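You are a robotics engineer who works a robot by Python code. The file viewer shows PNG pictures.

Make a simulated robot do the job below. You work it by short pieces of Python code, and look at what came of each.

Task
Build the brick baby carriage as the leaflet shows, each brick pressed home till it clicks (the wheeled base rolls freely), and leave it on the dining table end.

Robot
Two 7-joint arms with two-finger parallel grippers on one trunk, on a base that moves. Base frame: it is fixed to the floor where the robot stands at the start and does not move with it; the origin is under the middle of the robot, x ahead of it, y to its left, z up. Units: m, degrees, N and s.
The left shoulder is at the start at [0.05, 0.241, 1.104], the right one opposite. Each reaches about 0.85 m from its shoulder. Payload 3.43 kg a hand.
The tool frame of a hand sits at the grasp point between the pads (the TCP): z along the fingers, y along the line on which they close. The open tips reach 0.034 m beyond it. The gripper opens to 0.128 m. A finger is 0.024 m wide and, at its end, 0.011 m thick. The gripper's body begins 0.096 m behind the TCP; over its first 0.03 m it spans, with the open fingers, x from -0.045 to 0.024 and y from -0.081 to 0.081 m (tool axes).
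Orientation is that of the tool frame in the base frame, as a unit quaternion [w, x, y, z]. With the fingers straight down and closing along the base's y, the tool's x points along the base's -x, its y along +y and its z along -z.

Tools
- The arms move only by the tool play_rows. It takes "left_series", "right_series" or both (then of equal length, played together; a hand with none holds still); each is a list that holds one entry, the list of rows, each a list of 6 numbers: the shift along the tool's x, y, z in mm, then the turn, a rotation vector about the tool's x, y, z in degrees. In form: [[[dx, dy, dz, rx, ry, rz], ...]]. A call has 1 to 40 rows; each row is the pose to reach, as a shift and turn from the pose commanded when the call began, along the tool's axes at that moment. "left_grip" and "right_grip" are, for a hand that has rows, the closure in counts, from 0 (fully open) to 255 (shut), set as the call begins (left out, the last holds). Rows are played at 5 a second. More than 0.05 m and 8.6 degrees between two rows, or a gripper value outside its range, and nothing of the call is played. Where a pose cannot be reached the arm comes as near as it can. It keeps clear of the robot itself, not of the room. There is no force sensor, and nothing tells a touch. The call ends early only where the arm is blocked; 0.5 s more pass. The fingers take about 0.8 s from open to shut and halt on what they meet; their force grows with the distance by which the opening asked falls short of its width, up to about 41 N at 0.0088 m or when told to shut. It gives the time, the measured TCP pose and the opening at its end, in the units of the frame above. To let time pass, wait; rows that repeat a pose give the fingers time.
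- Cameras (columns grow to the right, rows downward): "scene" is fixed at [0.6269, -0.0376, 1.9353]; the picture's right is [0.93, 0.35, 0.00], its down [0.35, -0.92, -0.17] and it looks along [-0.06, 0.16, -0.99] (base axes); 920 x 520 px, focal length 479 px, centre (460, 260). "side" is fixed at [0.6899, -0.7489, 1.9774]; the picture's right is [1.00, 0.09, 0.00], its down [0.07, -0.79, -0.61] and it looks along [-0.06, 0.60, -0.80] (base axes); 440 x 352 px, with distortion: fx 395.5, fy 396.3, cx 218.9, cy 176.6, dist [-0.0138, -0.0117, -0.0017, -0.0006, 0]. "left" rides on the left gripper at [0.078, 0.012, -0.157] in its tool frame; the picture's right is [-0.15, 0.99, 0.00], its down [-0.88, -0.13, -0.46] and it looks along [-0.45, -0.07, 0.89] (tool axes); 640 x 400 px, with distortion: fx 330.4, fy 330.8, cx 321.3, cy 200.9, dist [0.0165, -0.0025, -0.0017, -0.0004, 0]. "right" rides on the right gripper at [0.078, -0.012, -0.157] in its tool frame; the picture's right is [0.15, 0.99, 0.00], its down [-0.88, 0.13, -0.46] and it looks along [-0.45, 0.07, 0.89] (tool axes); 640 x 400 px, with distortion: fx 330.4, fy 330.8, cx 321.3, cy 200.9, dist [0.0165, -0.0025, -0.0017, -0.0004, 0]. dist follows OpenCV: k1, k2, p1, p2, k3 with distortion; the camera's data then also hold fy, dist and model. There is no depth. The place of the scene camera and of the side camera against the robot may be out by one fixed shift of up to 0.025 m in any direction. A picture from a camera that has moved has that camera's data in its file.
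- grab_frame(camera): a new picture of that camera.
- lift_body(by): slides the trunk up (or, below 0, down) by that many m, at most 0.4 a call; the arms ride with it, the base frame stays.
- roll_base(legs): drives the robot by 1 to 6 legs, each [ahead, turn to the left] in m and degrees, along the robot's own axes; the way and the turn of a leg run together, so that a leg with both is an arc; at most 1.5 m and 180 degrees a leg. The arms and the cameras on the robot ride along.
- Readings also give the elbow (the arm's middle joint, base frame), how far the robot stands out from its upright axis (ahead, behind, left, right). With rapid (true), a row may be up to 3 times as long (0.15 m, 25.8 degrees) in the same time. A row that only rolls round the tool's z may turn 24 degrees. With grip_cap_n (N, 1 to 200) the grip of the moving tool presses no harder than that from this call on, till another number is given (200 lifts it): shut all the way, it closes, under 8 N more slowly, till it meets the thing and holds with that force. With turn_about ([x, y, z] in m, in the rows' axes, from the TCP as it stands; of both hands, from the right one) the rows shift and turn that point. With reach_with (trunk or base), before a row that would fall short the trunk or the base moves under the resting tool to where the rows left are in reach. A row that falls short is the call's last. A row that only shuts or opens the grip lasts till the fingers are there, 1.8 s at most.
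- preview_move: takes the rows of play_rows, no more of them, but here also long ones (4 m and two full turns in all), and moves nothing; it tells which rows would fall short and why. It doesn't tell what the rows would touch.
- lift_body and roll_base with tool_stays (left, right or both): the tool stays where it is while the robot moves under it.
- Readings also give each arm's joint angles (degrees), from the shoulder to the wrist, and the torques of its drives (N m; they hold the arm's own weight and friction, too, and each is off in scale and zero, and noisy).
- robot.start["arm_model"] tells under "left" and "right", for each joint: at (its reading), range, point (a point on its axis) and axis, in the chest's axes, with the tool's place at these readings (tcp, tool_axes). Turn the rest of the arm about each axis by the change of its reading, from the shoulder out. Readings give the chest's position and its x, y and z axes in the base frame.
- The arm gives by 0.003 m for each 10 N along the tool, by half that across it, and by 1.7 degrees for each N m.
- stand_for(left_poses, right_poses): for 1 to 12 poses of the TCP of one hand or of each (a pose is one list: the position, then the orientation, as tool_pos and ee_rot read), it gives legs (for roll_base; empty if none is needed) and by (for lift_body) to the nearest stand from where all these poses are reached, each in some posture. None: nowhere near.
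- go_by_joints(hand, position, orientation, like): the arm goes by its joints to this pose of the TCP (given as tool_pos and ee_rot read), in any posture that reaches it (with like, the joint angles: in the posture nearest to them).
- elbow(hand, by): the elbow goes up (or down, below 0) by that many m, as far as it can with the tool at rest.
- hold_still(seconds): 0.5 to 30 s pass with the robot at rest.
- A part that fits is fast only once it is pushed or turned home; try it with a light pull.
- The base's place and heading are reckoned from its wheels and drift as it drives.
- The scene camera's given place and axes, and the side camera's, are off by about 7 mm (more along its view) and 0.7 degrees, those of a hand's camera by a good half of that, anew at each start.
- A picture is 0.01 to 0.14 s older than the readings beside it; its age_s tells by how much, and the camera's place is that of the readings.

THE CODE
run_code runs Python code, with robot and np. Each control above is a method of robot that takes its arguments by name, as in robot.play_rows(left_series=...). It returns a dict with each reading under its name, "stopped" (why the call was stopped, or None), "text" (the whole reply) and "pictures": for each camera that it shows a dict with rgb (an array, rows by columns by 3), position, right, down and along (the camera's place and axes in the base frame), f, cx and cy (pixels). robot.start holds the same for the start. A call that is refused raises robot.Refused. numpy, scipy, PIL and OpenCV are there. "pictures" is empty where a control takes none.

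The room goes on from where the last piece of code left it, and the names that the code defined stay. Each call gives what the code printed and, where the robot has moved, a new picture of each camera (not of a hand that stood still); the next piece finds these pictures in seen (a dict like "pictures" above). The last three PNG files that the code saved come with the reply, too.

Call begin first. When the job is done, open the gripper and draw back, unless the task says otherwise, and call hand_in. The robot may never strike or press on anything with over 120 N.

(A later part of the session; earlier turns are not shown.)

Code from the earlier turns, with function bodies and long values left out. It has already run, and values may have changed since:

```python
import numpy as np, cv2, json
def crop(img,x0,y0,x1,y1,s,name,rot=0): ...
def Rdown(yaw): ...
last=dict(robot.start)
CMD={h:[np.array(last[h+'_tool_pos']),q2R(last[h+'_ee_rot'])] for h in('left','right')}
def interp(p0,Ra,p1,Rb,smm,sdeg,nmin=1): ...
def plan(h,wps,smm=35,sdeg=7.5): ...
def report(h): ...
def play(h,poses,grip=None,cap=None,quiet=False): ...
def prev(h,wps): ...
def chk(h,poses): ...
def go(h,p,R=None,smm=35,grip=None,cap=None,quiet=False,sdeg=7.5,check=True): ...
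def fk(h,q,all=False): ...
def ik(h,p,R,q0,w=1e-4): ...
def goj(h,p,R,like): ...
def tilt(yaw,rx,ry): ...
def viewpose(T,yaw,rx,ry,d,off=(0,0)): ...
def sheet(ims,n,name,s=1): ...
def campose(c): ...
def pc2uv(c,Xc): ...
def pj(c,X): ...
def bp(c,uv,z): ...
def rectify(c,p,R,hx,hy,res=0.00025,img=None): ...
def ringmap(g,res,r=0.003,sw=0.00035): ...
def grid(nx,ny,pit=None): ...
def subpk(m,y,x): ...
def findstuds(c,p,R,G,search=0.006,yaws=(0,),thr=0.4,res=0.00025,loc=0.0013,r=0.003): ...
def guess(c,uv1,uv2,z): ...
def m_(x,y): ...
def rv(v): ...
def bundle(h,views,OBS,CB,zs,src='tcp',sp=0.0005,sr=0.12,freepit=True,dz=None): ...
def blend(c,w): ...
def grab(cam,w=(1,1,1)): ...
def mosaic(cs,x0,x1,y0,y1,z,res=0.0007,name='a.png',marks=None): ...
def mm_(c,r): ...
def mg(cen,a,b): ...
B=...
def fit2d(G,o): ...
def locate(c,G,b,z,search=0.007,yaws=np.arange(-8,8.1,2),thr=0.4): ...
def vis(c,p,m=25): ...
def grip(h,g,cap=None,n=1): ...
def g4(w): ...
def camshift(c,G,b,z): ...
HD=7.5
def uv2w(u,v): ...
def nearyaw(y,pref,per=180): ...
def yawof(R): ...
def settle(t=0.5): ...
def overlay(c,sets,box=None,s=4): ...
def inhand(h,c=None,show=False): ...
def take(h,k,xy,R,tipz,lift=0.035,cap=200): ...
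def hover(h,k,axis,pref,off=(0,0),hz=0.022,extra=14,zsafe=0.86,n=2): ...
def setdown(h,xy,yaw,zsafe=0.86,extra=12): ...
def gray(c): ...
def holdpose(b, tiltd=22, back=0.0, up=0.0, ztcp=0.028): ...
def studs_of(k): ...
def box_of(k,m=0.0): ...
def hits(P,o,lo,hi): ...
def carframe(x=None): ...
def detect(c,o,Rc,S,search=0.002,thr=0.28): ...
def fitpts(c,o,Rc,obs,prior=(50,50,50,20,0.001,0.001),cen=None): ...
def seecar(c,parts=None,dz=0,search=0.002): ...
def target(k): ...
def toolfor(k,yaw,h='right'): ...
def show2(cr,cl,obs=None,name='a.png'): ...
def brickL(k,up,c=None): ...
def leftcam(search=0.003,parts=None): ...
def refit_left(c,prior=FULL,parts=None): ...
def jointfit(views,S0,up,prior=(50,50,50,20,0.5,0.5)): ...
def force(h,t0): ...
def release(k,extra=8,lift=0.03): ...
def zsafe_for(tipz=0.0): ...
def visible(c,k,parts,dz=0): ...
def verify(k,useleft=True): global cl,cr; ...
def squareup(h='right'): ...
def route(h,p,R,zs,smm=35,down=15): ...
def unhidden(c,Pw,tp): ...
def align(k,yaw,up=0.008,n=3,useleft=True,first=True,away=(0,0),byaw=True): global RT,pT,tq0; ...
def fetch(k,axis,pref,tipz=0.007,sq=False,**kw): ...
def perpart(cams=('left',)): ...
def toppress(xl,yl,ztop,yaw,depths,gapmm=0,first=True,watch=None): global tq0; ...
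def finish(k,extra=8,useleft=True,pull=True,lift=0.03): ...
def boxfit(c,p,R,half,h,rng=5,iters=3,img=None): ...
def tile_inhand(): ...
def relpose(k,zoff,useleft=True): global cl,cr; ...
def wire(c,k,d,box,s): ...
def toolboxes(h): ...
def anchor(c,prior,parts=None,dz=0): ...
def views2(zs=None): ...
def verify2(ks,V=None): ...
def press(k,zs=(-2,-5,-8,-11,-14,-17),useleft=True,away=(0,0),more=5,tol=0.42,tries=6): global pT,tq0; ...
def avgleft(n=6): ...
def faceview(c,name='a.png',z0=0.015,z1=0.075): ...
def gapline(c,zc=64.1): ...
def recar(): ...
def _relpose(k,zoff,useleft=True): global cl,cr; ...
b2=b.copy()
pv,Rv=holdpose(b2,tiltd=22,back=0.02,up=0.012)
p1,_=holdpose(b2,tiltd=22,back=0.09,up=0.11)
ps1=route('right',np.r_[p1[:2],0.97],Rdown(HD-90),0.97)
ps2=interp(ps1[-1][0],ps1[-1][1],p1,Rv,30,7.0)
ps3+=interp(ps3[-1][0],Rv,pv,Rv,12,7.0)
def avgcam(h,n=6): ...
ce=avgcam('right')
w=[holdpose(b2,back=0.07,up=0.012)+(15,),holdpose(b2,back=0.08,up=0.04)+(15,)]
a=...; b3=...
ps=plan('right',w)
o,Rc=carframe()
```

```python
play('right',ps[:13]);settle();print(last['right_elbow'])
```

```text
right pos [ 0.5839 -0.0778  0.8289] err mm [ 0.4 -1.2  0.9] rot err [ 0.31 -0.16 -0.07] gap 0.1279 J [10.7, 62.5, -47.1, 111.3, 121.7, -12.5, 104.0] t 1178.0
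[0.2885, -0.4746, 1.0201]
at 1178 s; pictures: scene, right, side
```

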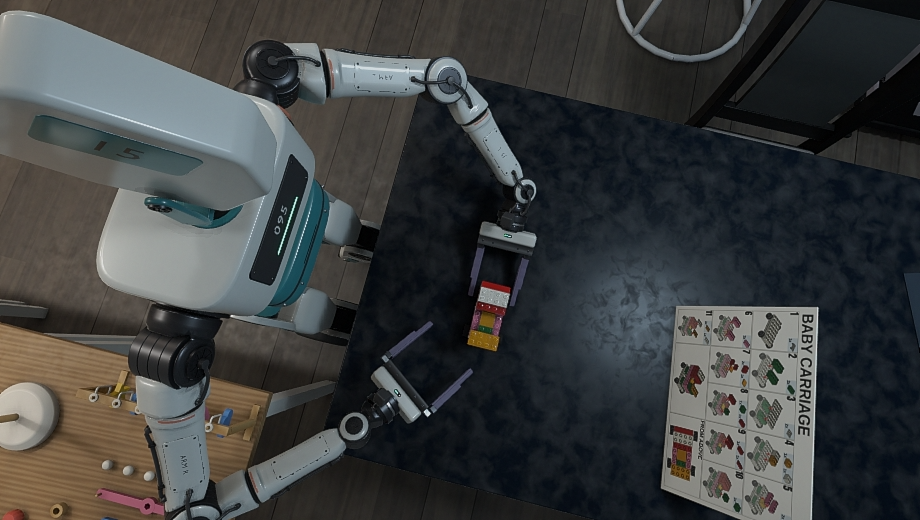

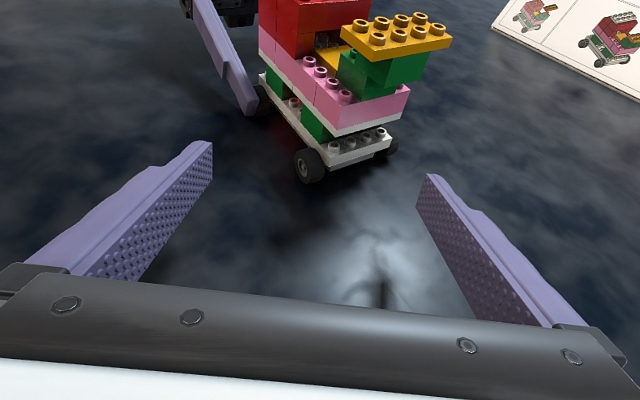

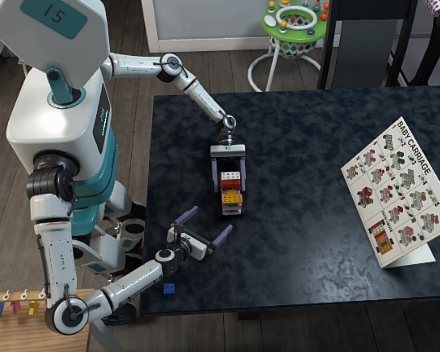

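```python
play('right',ps[13:]);settle();print(last['right_elbow'])
cs=avgcam('right');crop(np.clip(cs['avg'],0,255).astype(np.uint8),160,0,480,230,4.5,'a.png')
```

```text
right pos [ 0.5624 -0.0125  0.8137] err mm [0.8 2.1 0.7] rot err [ 0.07  0.07 -0.05] gap 0.1279 J [30.4, 51.8, -85.6, 122.0, 141.6, 44.2, 89.1] t 1180.6
[0.3481, -0.431, 0.9927]
at 1181 s; pictures: scene, right, side, a.png
```

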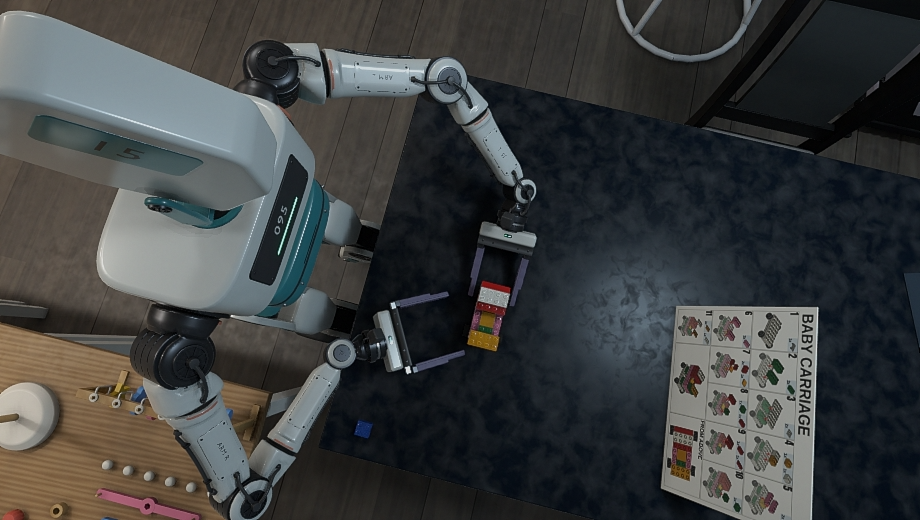

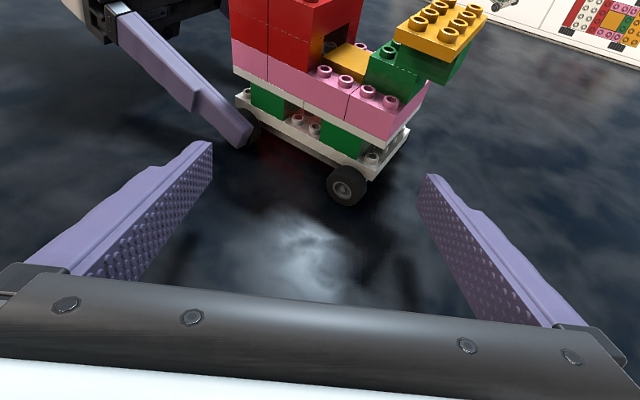

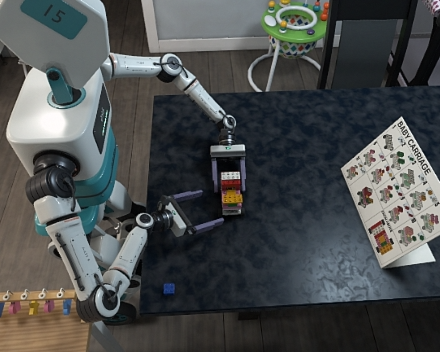

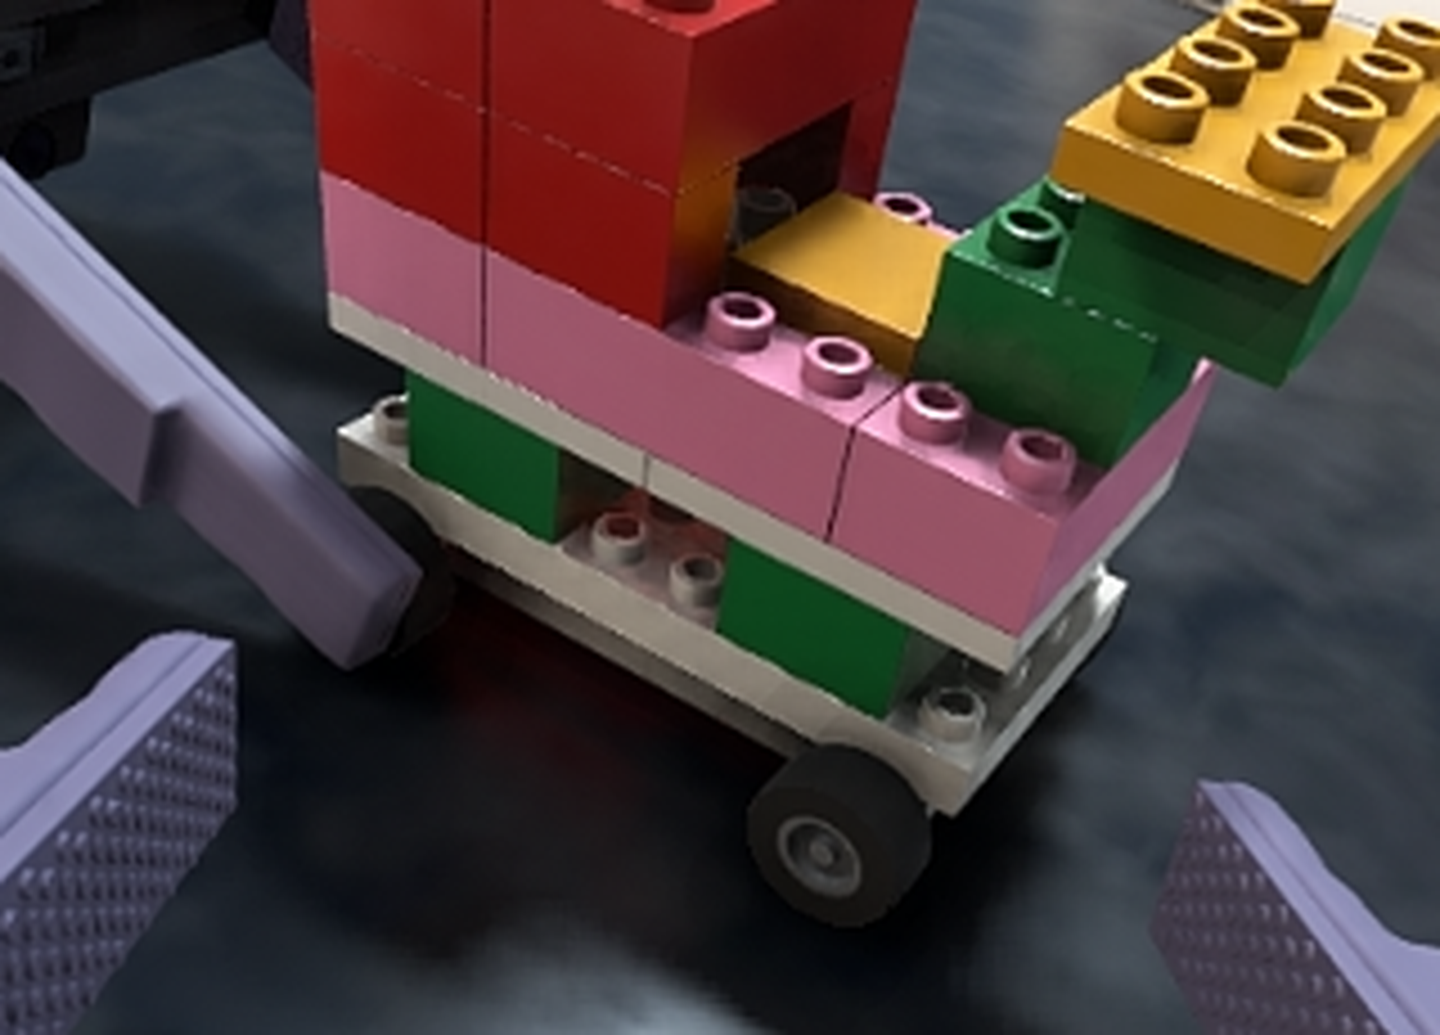

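```python
b4=b2.copy();b4[2]-=45
w=[holdpose(b3,back=0.07,up=0.06)+(15,),holdpose(b4,back=0.09,up=0.11)+(20,)]
ps=plan('right',w);chk('right',ps);play('right',ps);settle()
c0=grab('right');s0=grab('scene')
grip('left',g4(116));settle();print(last['left_finger_gap'])
b=B['base'][3]
w=[holdpose(b,back=0.03)+(8,),holdpose(b,back=0.06,up=0.01)+(15,),holdpose(b,back=0.08,up=0.10)]
ps=plan('left',w);chk('left',ps);play('left',ps);settle()
c1=grab('right');s1=grab('scene')
sheet([c0['rgb'][0:260,170:470],c1['rgb'][0:260,170:470]],2,'a.png',2.5)
```

```text
right pos [ 0.5559 -0.071   0.8988] err mm [0.6 0.2 0.8] rot err [-0.25  0.25 -0.08] gap 0.1279 J [41.2, 75.9, -82.6, 132.6, 152.9, 16.5, 86.5] t 1182.9
0.1155
left pos [0.6312 0.2029 0.8876] err mm [-0.2  1.3 -0.4] rot err [ 0.26 -0.07  0.3 ] gap 0.1155 J [81.7, 43.9, -115.1, 72.2, -2.6, 54.5, -113.3] t 1187.1
at 1188 s; pictures: scene, right, left, side, a.png
```

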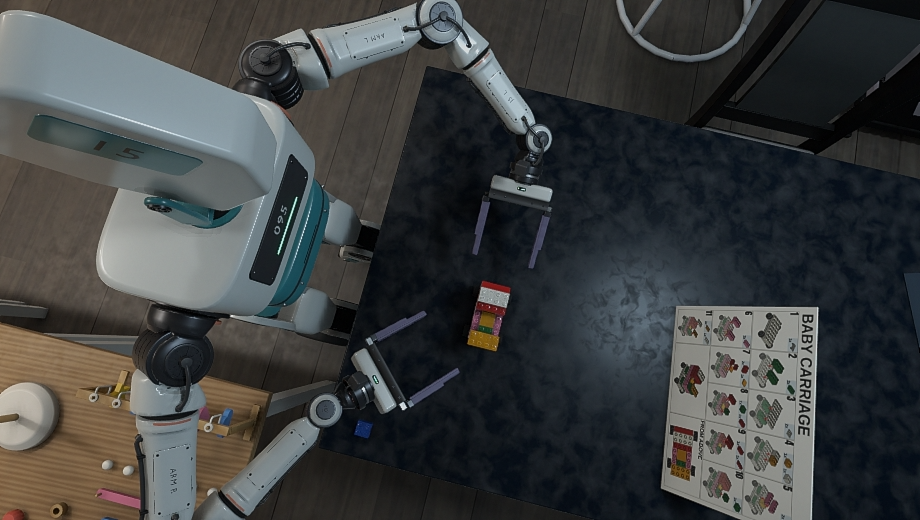

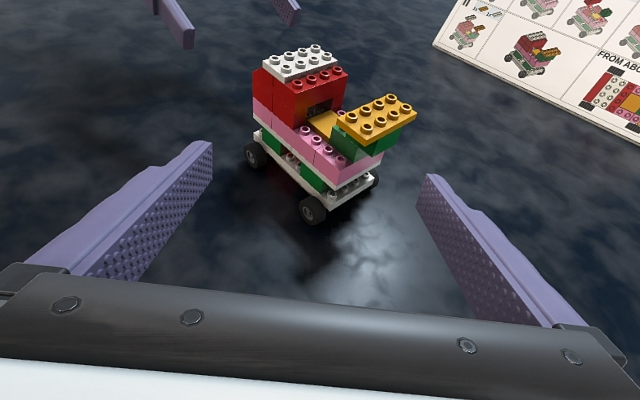

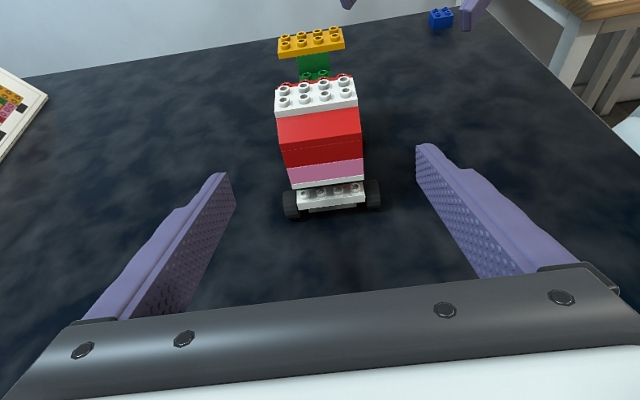

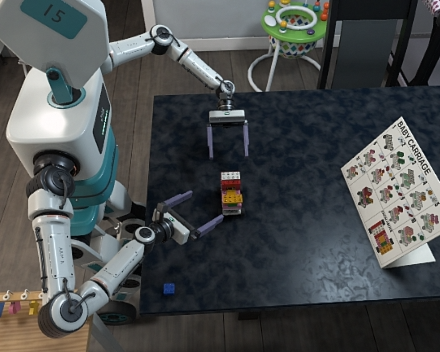

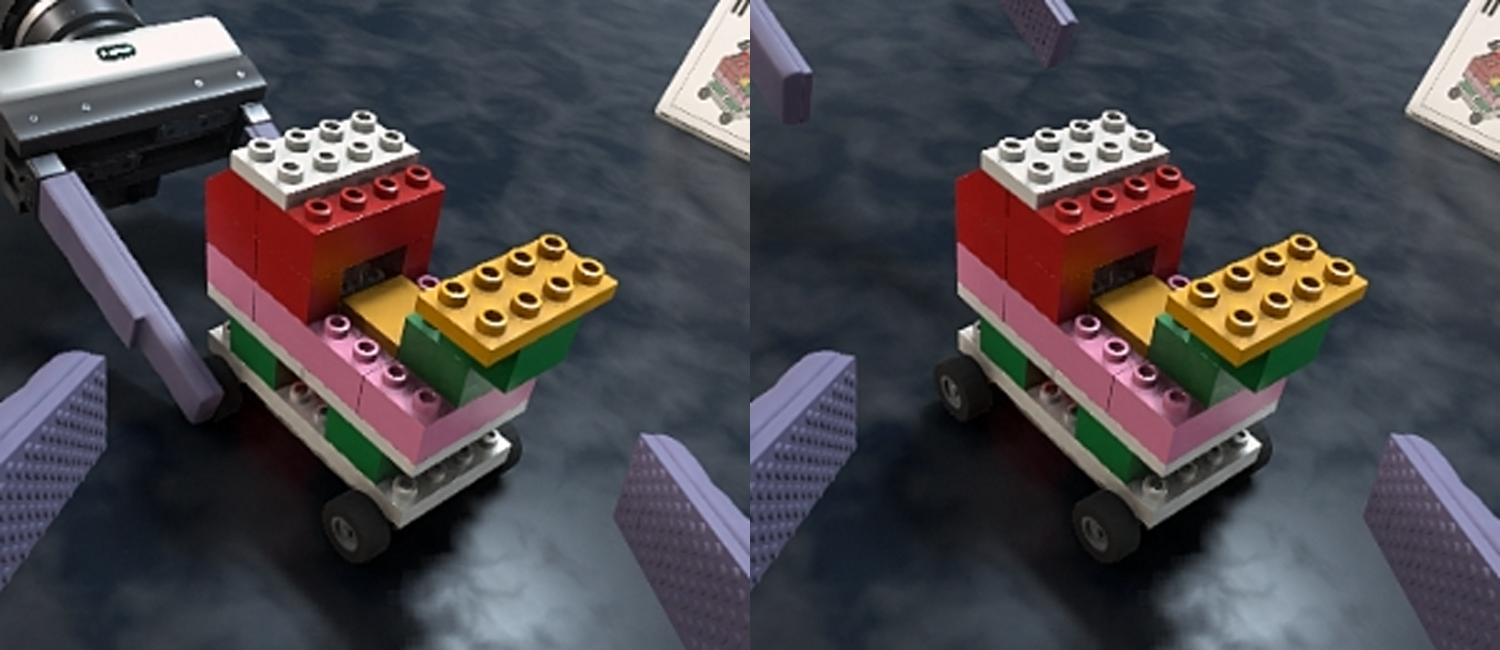

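```python
for h,d in (('left',[-0.01,0.03,0.10]),('right',[0.0,-0.03,0.10])):
    p,R=CMD[h];ps=plan(h,[(p+np.array(d),R,20)]);chk(h,ps);play(h,ps,grip=0)
settle();a=grab('right');robot.hold_still(seconds=6);b_=grab('right');s2=grab('scene');d2=grab('side')
print('change in right picture',np.abs(cv2.GaussianBlur(a['rgb'].astype(np.float32),(0,0),1.5)-cv2.GaussianBlur(b_['rgb'].astype(np.float32),(0,0),1.5)).max())
st=robot.start['pictures']
sheet([st['scene']['rgb'],s2['rgb']],1,'a.png',1.3)
```

```text
left pos [0.619  0.2319 0.9895] err mm [-2.4  0.3  1.5] rot err [ 0.08 -0.04  0.36] gap 0.1279 J [94.4, 53.0, -114.7, 81.5, -7.8, 58.1, -101.1] t 1189.1
Traceback (most recent call last):
  File "code114", line 2, in <module>
    p,R=CMD[h];ps=plan(h,[(p+np.array(d),R,20)]);chk(h,ps);play(h,ps,grip=0)
                                                 ~~~^^^^^^
  File "code14", line 6, in chk
    if 'every row is in reach' not in t: raise RuntimeError('preview: '+t)
                                         ^^^^^^^^^^^^^^^^^^^^^^^^^^^^^^^^^
RuntimeError: preview: right hand would fall short: row 5, 6 (row 5: joint 3, 5 at its end (1 is at the shoulder); short by 0.008 m and 0.0 degrees; another posture of the arm reaches the last pose; with reach_with the robot looks for a place from which the rows are in reach)
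at 1189 s; pictures: scene, left, side
```

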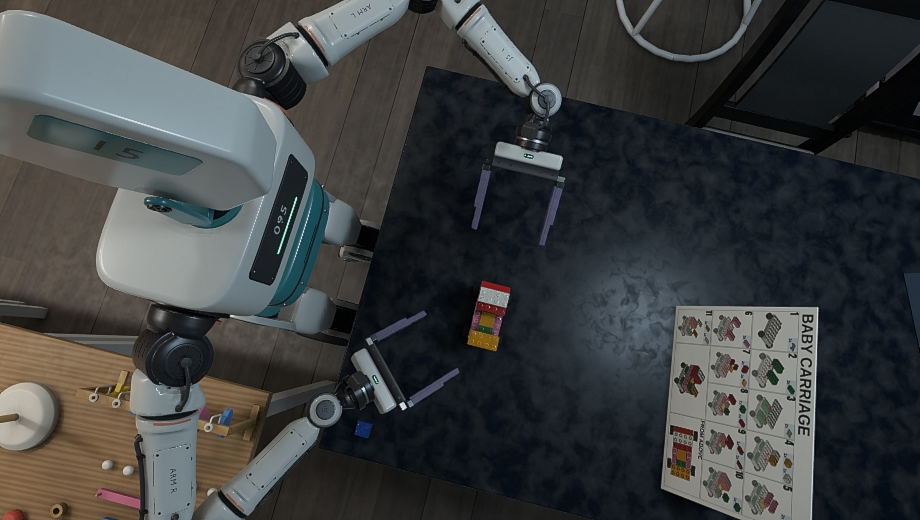

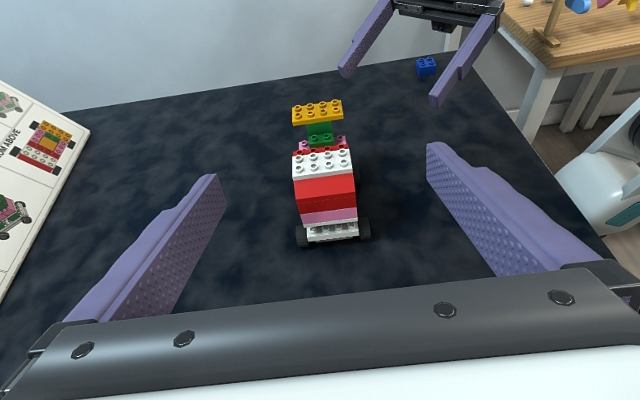

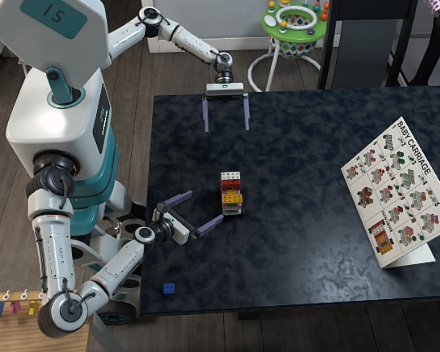

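```python
b5=b2.copy();b5[2]-=20
ps=plan('right',[holdpose(b5,back=0.12,up=0.15)+(20,),holdpose(b5,back=0.13,up=0.20)+(20,)]);chk('right',ps);play('right',ps,grip=0)
settle();a=grab('right');robot.hold_still(seconds=6);b_=grab('right');s2=grab('scene');d2=grab('side')
print('change in right picture',np.abs(cv2.GaussianBlur(a['rgb'].astype(np.float32),(0,0),1.5)-cv2.GaussianBlur(b_['rgb'].astype(np.float32),(0,0),1.5)).max())
st=robot.start['pictures']
sheet([st['scene']['rgb'],s2['rgb']],1,'a.png',1.3)
```

```text
right pos [ 0.6095 -0.1401  0.989 ] err mm [ 0.5 -1.   1. ] rot err [-0.02  0.07  0.02] gap 0.1279 J [46.3, 79.9, -59.1, 108.7, 146.7, -42.7, 100.6] t 1191.0
change in right picture 15.298676
at 1198 s; pictures: scene, right, side, a.png
```

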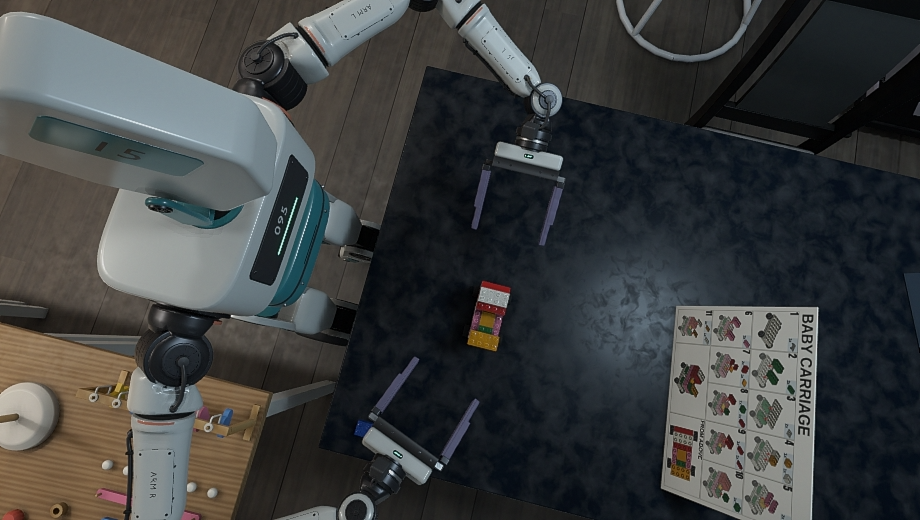

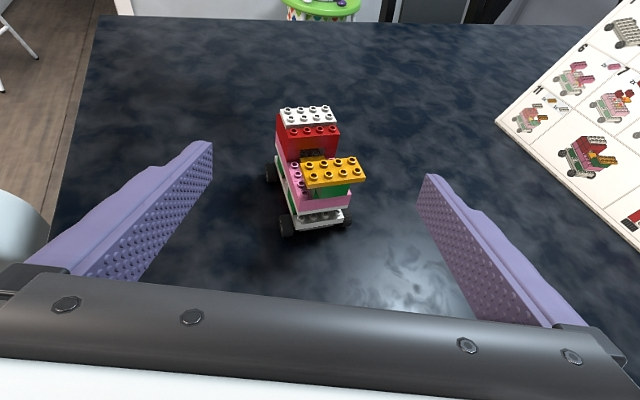

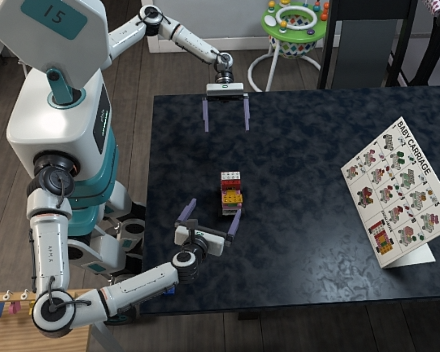

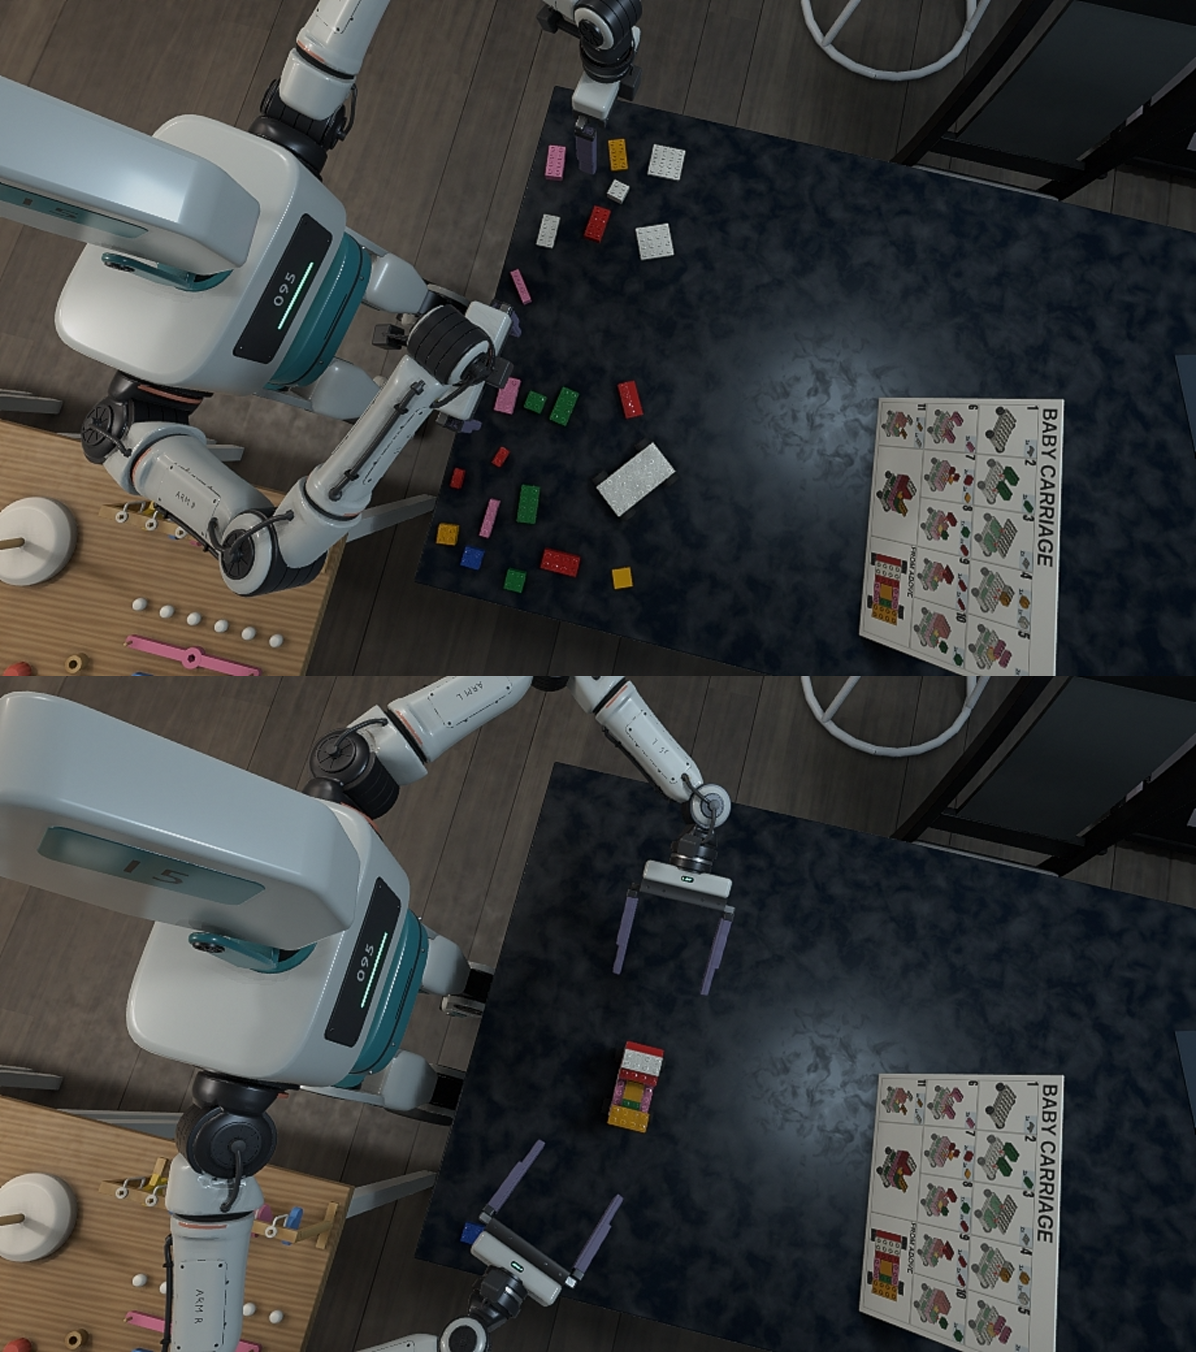

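```python
robot.hold_still(seconds=10);s3=grab('scene')
def sh(a,b):
    A=cv2.cvtColor(a['rgb'][280:355,465:515],cv2.COLOR_RGB2GRAY).astype(np.float32);Bq=cv2.cvtColor(b['rgb'][280:355,465:515],cv2.COLOR_RGB2GRAY).astype(np.float32)
    M=np.eye(2,3,dtype=np.float32);cc,M=cv2.findTransformECC(A,Bq,M,cv2.MOTION_TRANSLATION);return np.round(M[:,2]*2.25,2),round(cc,3)
print('mm since release',sh(s1,s2),sh(s1,s3),'last 10 s',sh(s2,s3))
```

```text
mm since release (array([ 0.  , -0.06], dtype=float32), 1.0) (array([-0.  , -0.06], dtype=float32), 1.0) last 10 s (array([-0.01, -0.  ], dtype=float32), 1.0)
at 1208 s; pictures: scene, side
```

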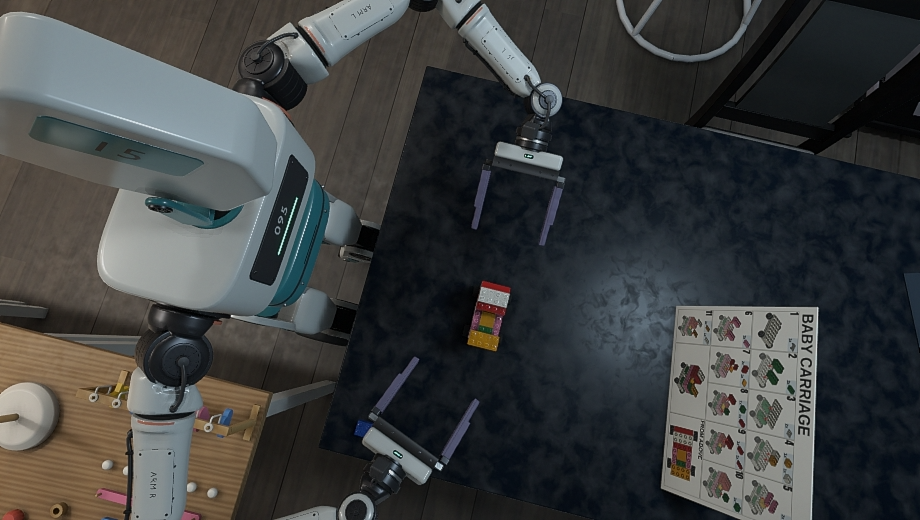

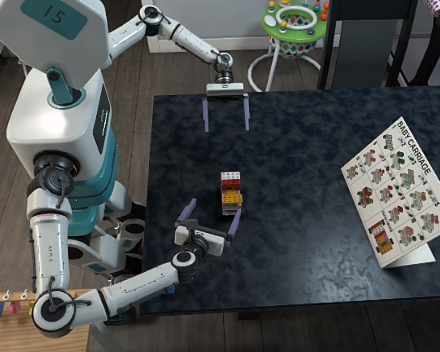

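Request:
hand_in()

```text
Handed in.
```

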